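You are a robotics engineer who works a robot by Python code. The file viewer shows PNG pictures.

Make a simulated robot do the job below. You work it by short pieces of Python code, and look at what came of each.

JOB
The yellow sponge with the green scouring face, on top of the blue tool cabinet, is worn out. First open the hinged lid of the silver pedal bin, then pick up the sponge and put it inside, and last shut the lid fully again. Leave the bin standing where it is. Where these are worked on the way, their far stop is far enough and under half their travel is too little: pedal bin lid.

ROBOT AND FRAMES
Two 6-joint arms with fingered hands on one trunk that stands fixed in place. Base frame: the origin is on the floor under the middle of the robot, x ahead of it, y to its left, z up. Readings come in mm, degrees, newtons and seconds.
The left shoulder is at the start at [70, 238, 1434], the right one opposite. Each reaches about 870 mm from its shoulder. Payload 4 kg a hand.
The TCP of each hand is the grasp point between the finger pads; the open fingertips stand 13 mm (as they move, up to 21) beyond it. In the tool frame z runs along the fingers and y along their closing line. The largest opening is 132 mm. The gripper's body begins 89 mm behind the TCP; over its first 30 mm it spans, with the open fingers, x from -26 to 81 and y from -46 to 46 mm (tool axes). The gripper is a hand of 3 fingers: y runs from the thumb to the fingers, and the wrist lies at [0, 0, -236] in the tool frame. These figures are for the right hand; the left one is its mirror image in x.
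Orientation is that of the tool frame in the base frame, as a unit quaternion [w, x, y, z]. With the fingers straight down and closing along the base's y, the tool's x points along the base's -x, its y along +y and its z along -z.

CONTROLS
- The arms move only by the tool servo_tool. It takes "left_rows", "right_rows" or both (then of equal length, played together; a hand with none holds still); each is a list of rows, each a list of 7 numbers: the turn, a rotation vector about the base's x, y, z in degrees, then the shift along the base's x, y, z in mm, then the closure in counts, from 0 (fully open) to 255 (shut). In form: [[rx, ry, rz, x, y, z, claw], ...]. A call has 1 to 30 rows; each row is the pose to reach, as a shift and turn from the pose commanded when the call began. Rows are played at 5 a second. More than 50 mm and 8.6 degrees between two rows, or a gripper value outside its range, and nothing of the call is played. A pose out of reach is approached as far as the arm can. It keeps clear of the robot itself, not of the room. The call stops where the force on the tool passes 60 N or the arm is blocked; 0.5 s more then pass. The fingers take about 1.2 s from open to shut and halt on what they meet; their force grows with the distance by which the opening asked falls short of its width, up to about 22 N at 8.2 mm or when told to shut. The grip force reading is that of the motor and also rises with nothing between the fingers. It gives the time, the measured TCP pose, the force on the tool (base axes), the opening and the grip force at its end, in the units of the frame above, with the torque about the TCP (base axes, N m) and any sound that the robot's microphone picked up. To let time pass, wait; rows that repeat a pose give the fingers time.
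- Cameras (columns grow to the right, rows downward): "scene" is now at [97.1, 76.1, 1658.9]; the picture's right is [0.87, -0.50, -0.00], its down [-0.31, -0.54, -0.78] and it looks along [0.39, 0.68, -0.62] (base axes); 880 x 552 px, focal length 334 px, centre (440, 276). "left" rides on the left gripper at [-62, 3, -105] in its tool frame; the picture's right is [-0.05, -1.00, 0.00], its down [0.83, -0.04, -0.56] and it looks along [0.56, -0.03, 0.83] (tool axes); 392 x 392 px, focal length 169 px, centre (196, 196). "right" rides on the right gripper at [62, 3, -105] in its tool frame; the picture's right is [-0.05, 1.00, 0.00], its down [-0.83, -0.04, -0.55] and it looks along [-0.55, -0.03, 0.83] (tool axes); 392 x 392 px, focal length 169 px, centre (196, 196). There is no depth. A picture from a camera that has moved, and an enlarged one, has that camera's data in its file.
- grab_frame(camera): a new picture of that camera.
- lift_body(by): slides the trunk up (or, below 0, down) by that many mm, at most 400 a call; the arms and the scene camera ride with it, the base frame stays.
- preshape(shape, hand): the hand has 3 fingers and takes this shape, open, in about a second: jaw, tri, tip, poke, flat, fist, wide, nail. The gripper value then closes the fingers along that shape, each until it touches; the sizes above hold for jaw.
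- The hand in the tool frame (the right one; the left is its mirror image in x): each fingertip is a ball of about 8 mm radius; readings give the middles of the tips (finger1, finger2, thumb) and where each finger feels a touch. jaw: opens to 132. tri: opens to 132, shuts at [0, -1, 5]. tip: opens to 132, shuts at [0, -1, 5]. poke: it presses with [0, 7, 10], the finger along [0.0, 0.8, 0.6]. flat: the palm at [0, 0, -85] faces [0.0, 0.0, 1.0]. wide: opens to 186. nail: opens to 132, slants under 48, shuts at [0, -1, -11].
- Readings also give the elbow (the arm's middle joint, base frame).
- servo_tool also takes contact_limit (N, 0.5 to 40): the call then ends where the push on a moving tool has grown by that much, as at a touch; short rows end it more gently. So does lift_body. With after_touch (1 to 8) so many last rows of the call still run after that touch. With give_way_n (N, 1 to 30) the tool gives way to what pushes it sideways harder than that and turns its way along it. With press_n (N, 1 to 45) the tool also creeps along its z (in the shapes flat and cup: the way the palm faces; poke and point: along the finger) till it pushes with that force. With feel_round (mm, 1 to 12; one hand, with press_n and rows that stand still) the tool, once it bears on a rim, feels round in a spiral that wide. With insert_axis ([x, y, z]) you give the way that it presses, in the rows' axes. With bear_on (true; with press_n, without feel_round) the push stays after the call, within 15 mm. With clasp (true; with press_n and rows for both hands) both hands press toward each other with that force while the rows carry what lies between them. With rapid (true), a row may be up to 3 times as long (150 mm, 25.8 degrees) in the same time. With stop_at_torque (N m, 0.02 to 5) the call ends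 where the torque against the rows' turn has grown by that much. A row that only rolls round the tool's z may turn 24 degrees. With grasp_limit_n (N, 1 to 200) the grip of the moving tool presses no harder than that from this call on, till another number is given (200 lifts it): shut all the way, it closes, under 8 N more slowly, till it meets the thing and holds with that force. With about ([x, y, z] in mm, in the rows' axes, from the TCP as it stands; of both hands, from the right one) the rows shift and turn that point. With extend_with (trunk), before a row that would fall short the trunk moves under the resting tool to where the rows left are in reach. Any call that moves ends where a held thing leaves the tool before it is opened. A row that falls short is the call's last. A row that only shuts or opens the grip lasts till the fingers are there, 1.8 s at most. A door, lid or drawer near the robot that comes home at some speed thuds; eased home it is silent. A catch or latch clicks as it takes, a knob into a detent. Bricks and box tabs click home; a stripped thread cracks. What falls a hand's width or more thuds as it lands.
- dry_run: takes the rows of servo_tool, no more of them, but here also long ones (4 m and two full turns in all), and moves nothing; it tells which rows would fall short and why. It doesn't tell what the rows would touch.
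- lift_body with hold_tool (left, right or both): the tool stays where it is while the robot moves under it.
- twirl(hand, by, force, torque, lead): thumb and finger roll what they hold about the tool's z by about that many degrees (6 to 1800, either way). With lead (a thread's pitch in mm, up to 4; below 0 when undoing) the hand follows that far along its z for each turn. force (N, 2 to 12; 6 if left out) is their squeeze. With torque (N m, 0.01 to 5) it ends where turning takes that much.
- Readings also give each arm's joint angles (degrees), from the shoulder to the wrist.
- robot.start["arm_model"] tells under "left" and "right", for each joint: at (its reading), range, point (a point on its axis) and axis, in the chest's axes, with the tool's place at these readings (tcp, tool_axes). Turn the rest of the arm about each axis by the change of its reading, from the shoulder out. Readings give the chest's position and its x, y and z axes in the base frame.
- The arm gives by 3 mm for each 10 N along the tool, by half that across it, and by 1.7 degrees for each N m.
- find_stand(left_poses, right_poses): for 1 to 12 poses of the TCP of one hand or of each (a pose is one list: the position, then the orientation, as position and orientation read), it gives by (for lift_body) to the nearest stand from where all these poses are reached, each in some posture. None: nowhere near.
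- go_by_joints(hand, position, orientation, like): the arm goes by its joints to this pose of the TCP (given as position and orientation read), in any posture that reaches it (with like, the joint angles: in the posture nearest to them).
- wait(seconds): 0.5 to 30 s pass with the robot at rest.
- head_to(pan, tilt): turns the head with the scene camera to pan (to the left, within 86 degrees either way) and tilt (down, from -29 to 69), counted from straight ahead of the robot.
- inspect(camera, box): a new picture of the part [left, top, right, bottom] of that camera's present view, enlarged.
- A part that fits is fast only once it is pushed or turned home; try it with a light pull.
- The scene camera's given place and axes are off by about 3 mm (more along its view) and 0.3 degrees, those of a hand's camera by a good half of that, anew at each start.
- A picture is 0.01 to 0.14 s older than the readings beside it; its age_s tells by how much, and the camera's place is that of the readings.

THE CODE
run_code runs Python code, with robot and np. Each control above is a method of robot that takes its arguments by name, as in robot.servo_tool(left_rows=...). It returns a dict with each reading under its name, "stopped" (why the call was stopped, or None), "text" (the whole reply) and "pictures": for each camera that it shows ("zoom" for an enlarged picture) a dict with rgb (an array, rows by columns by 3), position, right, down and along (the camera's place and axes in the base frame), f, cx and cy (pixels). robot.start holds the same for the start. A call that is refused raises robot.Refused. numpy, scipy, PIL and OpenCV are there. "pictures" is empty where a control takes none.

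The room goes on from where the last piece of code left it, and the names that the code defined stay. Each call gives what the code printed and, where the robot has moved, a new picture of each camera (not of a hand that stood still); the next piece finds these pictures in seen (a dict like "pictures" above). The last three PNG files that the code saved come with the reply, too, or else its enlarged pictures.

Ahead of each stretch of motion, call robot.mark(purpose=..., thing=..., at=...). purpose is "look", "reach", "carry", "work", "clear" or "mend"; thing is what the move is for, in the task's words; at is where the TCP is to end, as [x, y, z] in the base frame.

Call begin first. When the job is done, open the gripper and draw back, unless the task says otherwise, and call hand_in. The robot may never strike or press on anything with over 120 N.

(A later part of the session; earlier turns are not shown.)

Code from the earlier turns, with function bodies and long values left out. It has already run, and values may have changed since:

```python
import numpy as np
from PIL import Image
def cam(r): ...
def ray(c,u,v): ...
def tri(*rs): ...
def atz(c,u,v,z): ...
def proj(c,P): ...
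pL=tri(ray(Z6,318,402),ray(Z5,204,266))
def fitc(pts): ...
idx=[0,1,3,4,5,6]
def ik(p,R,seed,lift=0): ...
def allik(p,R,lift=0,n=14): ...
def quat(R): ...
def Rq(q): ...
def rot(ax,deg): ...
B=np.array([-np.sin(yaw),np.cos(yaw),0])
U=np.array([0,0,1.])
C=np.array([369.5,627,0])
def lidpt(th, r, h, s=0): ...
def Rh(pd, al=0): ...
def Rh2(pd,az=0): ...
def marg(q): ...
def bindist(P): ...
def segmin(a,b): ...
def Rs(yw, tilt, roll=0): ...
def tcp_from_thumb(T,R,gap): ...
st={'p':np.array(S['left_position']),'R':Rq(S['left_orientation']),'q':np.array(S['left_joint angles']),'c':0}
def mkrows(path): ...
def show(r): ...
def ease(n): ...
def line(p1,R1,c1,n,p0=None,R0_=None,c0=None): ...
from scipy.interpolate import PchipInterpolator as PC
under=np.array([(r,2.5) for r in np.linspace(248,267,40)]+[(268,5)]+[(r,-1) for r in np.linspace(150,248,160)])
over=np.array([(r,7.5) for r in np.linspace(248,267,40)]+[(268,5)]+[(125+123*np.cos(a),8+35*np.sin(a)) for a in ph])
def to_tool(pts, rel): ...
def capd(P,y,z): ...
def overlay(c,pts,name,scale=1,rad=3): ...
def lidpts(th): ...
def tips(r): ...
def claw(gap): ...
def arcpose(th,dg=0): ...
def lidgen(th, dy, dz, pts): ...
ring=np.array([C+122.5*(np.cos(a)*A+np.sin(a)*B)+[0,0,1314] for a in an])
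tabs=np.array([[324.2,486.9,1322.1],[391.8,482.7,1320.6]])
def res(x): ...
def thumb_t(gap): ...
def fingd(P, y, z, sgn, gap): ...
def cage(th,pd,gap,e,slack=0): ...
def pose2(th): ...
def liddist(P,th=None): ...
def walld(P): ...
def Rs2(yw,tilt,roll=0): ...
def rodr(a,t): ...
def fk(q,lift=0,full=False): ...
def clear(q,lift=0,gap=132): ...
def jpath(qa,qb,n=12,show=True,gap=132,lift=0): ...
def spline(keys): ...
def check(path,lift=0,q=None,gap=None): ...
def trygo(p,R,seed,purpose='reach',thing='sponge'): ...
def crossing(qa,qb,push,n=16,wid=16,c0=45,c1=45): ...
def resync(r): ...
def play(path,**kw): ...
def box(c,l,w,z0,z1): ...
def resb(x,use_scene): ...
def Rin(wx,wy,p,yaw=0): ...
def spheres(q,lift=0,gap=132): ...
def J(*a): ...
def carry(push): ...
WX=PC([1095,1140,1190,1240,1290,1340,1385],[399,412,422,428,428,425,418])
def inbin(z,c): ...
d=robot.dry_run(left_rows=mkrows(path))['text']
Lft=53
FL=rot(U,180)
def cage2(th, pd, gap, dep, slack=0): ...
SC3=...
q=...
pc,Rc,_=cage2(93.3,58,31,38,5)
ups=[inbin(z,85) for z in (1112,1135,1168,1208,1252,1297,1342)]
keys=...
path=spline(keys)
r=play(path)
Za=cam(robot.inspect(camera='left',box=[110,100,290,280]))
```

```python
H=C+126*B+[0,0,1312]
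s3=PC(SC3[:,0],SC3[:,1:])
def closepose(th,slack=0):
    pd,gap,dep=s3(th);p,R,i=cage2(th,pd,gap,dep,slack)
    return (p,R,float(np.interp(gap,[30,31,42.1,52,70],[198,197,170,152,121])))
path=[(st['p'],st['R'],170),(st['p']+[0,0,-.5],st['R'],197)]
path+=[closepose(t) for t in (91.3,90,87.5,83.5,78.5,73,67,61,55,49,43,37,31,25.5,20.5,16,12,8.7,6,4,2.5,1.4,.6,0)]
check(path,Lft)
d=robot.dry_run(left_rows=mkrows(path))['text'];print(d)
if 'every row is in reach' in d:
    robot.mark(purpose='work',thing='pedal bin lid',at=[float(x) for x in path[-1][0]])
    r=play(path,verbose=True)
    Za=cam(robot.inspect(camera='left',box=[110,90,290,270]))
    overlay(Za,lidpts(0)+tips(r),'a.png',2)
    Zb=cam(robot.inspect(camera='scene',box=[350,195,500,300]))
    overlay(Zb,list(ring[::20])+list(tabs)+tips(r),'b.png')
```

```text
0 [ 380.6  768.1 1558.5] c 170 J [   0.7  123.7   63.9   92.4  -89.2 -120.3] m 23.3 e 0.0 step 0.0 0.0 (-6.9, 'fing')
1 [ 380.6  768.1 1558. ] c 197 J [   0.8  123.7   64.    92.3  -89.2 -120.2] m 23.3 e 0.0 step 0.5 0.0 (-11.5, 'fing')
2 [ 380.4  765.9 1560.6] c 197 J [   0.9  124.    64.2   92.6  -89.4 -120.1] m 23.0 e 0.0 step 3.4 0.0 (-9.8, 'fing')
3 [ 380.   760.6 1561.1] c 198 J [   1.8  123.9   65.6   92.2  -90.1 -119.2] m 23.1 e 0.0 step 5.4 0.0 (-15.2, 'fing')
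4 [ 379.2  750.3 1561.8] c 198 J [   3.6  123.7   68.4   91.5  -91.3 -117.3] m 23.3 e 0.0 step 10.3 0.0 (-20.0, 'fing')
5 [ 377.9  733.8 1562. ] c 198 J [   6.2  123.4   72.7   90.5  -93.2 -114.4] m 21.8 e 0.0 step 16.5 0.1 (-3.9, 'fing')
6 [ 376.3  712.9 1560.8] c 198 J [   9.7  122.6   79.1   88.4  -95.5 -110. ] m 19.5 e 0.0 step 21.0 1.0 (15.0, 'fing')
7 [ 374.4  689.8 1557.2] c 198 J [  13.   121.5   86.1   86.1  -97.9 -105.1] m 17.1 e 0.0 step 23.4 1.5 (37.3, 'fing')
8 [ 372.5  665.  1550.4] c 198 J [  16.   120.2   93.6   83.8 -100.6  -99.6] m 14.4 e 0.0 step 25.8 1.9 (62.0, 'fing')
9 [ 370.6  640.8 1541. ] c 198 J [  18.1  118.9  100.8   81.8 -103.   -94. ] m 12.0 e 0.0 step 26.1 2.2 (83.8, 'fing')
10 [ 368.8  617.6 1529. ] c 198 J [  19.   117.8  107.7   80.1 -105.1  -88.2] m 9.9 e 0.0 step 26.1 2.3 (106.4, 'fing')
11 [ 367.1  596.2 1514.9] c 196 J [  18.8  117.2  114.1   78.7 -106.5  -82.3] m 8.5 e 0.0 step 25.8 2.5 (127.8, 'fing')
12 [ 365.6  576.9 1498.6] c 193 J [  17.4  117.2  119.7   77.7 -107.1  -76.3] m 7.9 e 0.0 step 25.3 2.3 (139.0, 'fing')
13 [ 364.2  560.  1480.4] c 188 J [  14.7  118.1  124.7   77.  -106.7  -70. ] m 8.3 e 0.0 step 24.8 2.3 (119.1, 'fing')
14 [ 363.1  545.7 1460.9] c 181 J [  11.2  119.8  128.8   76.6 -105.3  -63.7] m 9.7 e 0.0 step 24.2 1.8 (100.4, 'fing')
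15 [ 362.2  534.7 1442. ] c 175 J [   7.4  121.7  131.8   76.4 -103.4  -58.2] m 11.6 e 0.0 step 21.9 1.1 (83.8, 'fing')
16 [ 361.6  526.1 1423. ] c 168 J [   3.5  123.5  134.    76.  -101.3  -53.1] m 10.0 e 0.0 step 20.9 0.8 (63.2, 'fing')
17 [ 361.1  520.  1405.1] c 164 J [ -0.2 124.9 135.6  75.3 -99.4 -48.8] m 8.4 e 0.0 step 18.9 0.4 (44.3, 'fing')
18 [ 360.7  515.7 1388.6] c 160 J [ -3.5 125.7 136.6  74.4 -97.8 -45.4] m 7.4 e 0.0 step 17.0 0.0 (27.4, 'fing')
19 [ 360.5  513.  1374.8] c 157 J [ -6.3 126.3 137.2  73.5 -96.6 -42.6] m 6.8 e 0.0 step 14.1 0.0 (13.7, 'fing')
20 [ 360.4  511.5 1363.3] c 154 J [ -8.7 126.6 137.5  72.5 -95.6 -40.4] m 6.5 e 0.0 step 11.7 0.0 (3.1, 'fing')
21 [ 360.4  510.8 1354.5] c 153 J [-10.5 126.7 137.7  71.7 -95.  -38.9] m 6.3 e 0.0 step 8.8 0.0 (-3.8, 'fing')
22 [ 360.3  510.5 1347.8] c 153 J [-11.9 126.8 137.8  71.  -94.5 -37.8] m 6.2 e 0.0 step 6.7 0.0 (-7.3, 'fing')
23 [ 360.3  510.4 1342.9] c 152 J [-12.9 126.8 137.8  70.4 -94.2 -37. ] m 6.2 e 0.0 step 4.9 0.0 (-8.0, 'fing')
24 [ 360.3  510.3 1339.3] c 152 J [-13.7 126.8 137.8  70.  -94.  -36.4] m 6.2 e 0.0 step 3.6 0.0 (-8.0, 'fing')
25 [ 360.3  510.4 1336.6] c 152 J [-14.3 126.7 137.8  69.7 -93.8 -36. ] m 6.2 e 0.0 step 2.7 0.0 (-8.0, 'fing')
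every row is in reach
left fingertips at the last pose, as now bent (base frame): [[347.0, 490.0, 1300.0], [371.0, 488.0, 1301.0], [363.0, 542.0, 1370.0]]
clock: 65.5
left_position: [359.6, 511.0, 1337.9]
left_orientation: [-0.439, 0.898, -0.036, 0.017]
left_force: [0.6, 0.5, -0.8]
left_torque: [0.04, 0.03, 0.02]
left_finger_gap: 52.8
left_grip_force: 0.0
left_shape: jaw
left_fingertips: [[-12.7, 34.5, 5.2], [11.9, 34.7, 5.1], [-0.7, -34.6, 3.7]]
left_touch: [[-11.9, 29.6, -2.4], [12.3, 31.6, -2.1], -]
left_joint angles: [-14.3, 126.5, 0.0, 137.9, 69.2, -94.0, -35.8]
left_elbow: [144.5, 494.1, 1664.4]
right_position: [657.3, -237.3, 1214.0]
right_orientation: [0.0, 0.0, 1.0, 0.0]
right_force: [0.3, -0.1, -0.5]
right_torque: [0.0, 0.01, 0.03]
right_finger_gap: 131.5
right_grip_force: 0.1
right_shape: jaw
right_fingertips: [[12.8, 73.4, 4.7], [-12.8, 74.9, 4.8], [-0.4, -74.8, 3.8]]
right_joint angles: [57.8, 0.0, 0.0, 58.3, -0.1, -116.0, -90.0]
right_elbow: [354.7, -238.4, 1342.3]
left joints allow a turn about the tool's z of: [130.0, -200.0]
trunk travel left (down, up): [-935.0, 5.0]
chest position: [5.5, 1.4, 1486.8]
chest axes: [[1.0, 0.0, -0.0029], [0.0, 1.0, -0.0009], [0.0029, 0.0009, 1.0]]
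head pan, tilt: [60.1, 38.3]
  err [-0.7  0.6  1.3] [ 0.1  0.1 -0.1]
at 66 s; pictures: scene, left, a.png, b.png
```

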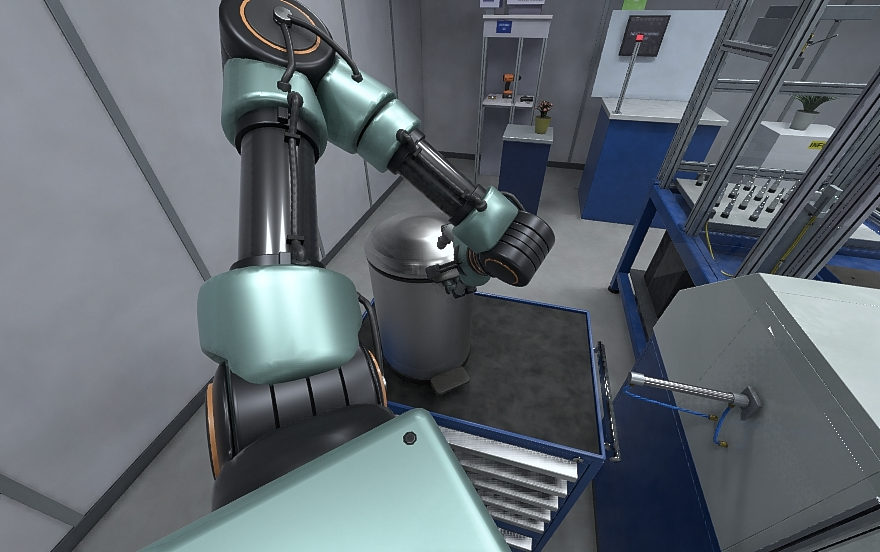

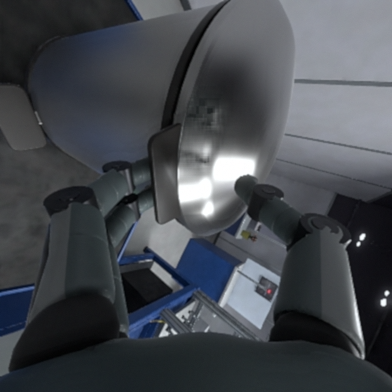

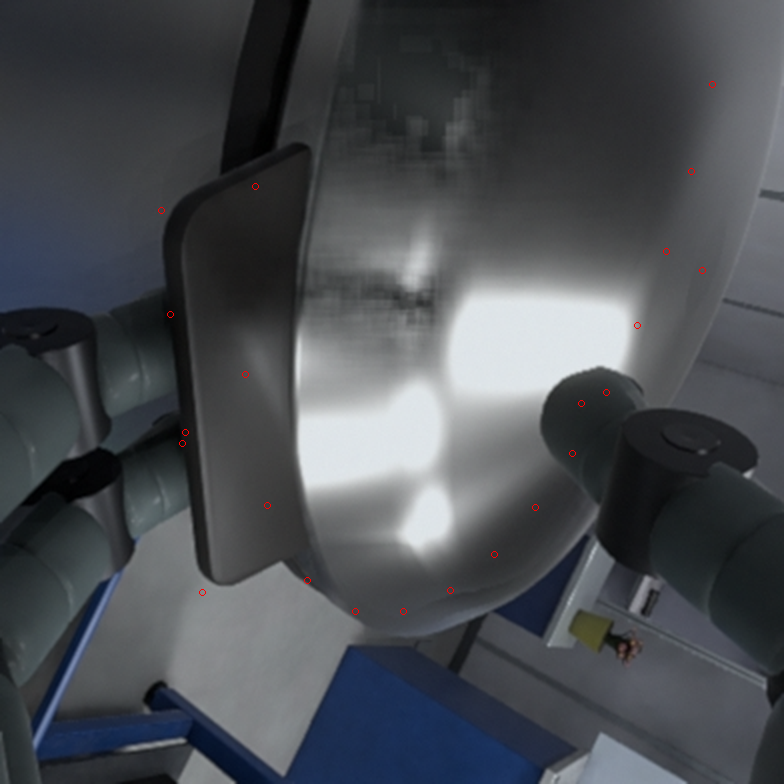

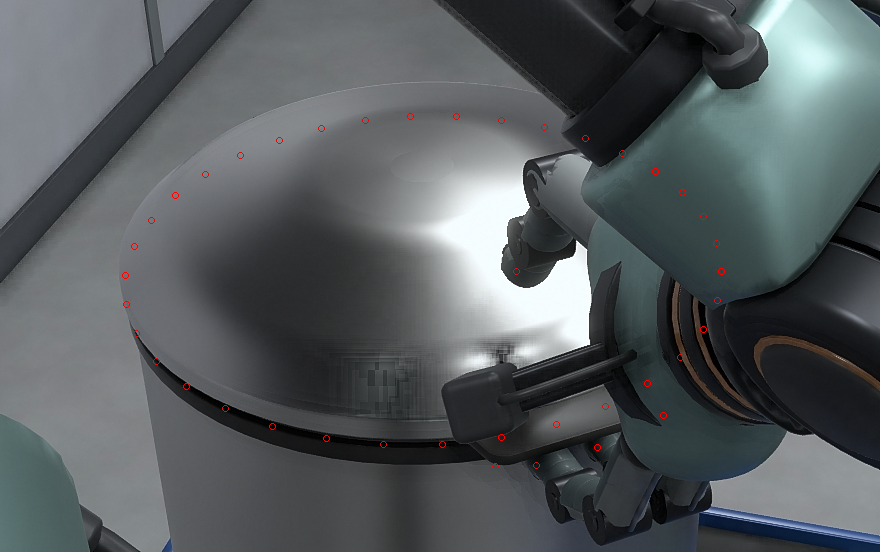

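```python
p0=st['p'].copy();Rz=st['R']
path=[(p0+[0,dy,dz],Rz,152) for dy,dz in ((0,-2),(0,-4),(-.3,-6),(-.6,-7.5))]
robot.mark(purpose='work',thing='pedal bin lid',at=[float(x) for x in path[-1][0]])
r=play(path,contact_limit=4);print(r.get('left_touch'),r['text'].split('\n')[-1])
Zb=cam(robot.inspect(camera='scene',box=[350,195,500,300]))
overlay(Zb,list(ring[::20])+list(tabs)+tips(r),'b.png')
Zg=cam(robot.inspect(camera='left',box=[140,40,240,140]))
Image.fromarray((np.clip((Zg['rgb']/255.)**0.6,0,1)*255).astype(np.uint8)).resize((784,784)).save('a.png')
```

```text
stop: None | t 66.8 | p [360.7, 510.6, 1330.7] q [-0.439, 0.898, -0.036, 0.017] F [-0.5, -0.4, 0.6] T [-0.01, 0.02, 0.0] gap 52.6 grip 0.0
  tips [[-12.6, 33.8, 5.0], [11.9, 34.3, 5.2], [-0.7, -34.6, 3.7]] J [-16.0, 126.6, 0.0, 137.8, 68.4, -93.4, -34.7] chest [5.5, 1.1, 1486.8]
  err [0.4 0.8 1.6] [ 0.1  0.1 -0.1]
None head pan, tilt: [60.0, 38.3]
at 67 s; pictures: scene, left, b.png, a.png
```

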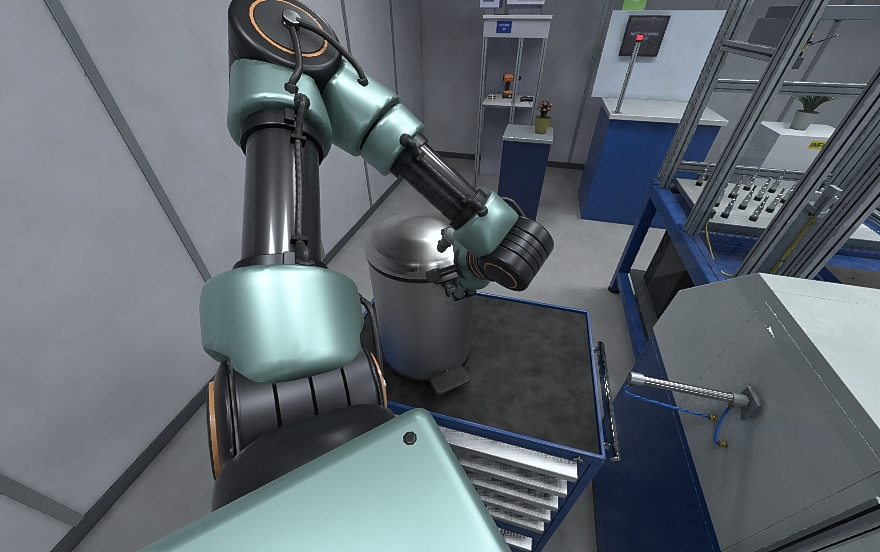

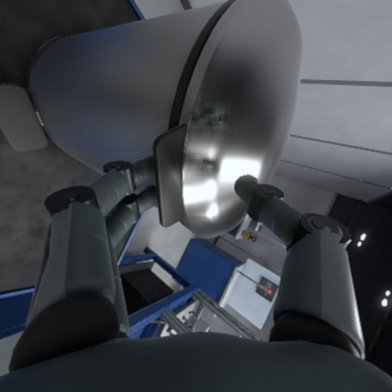

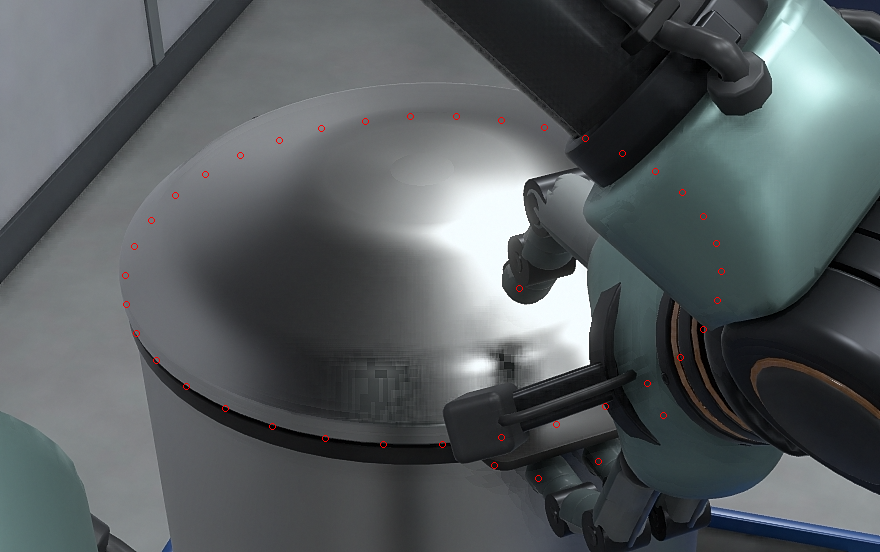

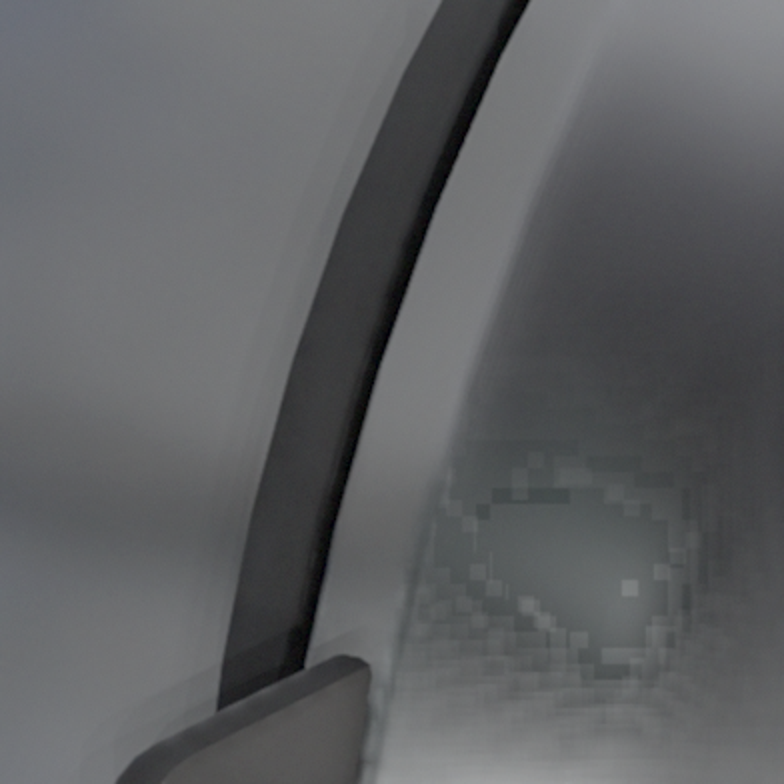

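```python
p0=st['p'].copy();TH=0
def Rc_(pd): return Rh2(pd)@FL
path=spline([(1,p0+[0,-2,0],Rc_(38.7),120),(2,p0+[0,-6,1],Rc_(40.5),80),(3,p0+[-1,-11,6],Rc_(43),40),(4,p0+[-1,-15,17],Rc_(46),8),(6,np.array([358,490,1392.]),Rc_(53),0),(9,np.array([357,487,1470.]),Rc_(63),0),(10,np.array([357,487,1480.]),Rc_(64),0)])
check(path,Lft)
for p,R,c in path:
    g=132*(1-c/255);T=p+R@[0,-g/2-9,5];F=p+R@[0,g/2+9,5];print('thumb',T,'fingers',F,round(liddist(F,0)-8))
d=robot.dry_run(left_rows=mkrows(path))['text'];print(d)
if 'every row is in reach' in d:
    robot.mark(purpose='clear',thing='pedal bin lid',at=[357,487,1480])
    r=play(path);print(r.get('left_touch'))
    Zb=cam(robot.inspect(camera='scene',box=[340,195,520,405]))
    overlay(Zb,list(ring[::20])+list(tabs)+[pL[0],pR_ if False else np.array([399.9,453.3,1013.9])],'b.png')
    Zg=cam(robot.inspect(camera='scene',box=[400,245,490,305]))
    overlay(Zg,list(ring[::8])+list(tabs),'a.png')
```

```text
0 [ 360.3  507.8 1329.1] c 120 J [-15.6 127.5 137.8  69.9 -92.3 -34.8] m 6.2 e 0.0 step 2.0 0.7 (0.1, 'fing')
1 [ 360.3  503.8 1330.1] c 80 J [-14.1 127.1 137.7  71.5 -91.6 -36.1] m 6.3 e 0.0 step 4.1 1.8 (12.0, 'fing')
2 [ 359.3  498.8 1335.1] c 40 J [-11.  125.6 137.7  73.8 -91.7 -38.7] m 6.3 e 0.0 step 7.1 2.5 (26.1, 'fing')
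3 [ 359.3  494.8 1346.1] c 8 J [ -6.4 123.6 136.9  77.  -92.5 -42.9] m 7.1 e 0.0 step 11.7 3.0 (38.6, 'fing')
4 [ 358.8  492.  1366.6] c 2 J [  0.  121.4 135.4  81.5 -94.4 -48.6] m 8.6 e 0.0 step 20.6 3.4 (45.8, 'fing')
5 [ 358.  490. 1392.] c 0 J [  6.1 121.2 132.9  87.3 -95.5 -54.4] m 11.1 e 0.0 step 25.5 3.6 (57.8, 'fing')
6 [ 357.5  488.6 1420. ] c 0 J [ 10.8 123.3 129.2  94.1 -95.1 -60.3] m 14.8 e 0.0 step 28.1 3.8 (78.5, 'fing')
7 [ 357.2  487.5 1449.2] c 0 J [ 13.8 127.  124.6 101.4 -94.  -66.3] m 19.4 e 0.0 step 29.2 3.7 (104.9, 'fing')
8 [ 357.  487. 1470.] c 0 J [ 15.  129.8 121.  106.4 -93.4 -70.6] m 17.2 e 0.0 step 20.8 2.5 (125.0, 'fing')
9 [ 357.  487. 1480.] c 0 J [ 15.4 131.3 119.2 108.6 -93.2 -72.6] m 15.7 e 0.0 step 10.0 1.0 (134.6, 'fing')
thumb [ 362.8  539.1 1360.3] fingers [ 358.5  484.3 1291.7] 14
thumb [ 363.4  542.7 1368.2] fingers [ 357.9  472.4 1285.6] 23
thumb [ 363.1  546.4 1379. ] fingers [ 356.1  458.5 1284.4] 32
thumb [ 363.7  550.5 1393.2] fingers [ 355.5  445.9 1291.9] 37
thumb [ 363.5  551.6 1411.2] fingers [ 354.6  438.8 1314.4] 39
thumb [ 362.9  552.7 1433.1] fingers [ 353.5  433.3 1342.9] 49
thumb [ 362.7  553.9 1456.9] fingers [ 352.8  428.7 1374.8] 71
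thumb [ 362.5  555.  1481.7] fingers [ 352.2  424.8 1408. ] 89
thumb [ 362.4  555.9 1499.6] fingers [ 351.9  422.6 1431.5] 105
thumb [ 362.5  556.4 1508.4] fingers [ 351.9  422.  1442.6] 113
every row is in reach
left fingertips at the last pose, as now bent (base frame): [[343.0, 460.0, 1461.0], [367.0, 458.0, 1461.0], [360.0, 521.0, 1492.0]]
stop: None | t 70.0 | p [358.1, 488.5, 1479.7] q [-0.225, 0.973, -0.04, 0.01] F [-0.2, 0.0, 0.1] T [0.04, 0.01, -0.01] gap 131.0 grip 0.1
  tips [[-11.8, 74.4, 5.4], [11.8, 74.0, 4.5], [-0.7, -75.7, 4.0]] J [15.4, 131.0, 0.0, 119.3, 108.1, -93.1, -72.6] chest [3.6, 2.2, 1488.1]
  err [ 1.1  1.5 -0.3] [ 0.  -0.1 -0.2]
None
at 70 s; pictures: scene, left, b.png, a.png
```

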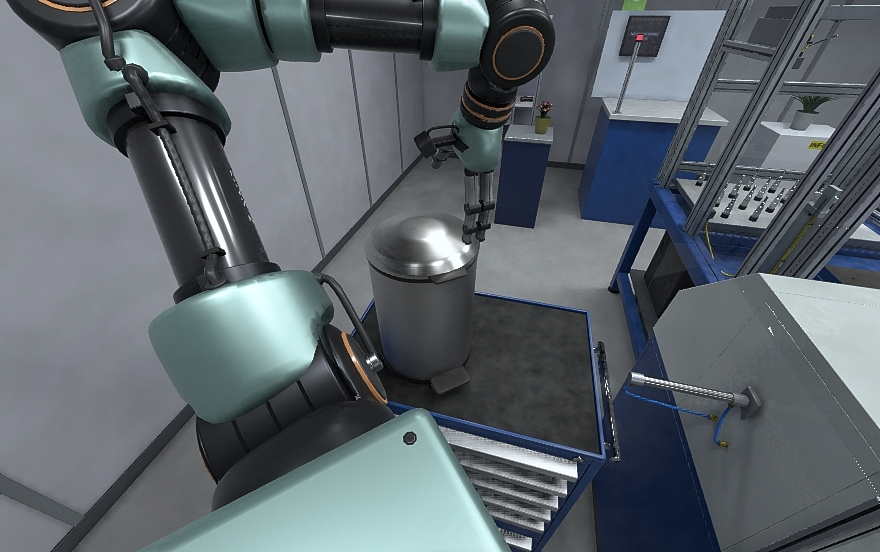

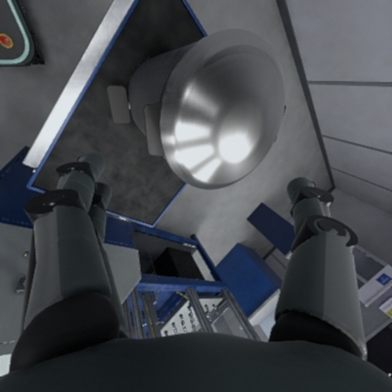

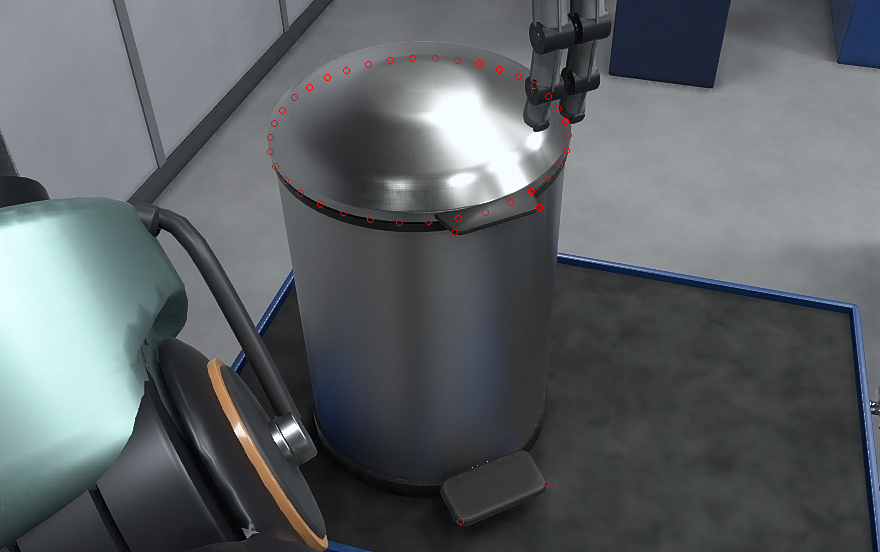

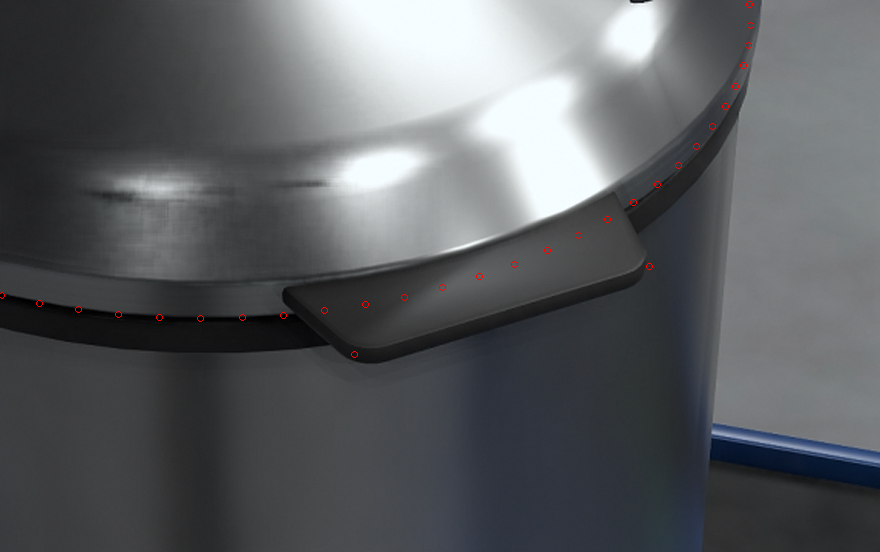

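Request:
hand_in()

```text
Handed in.
```

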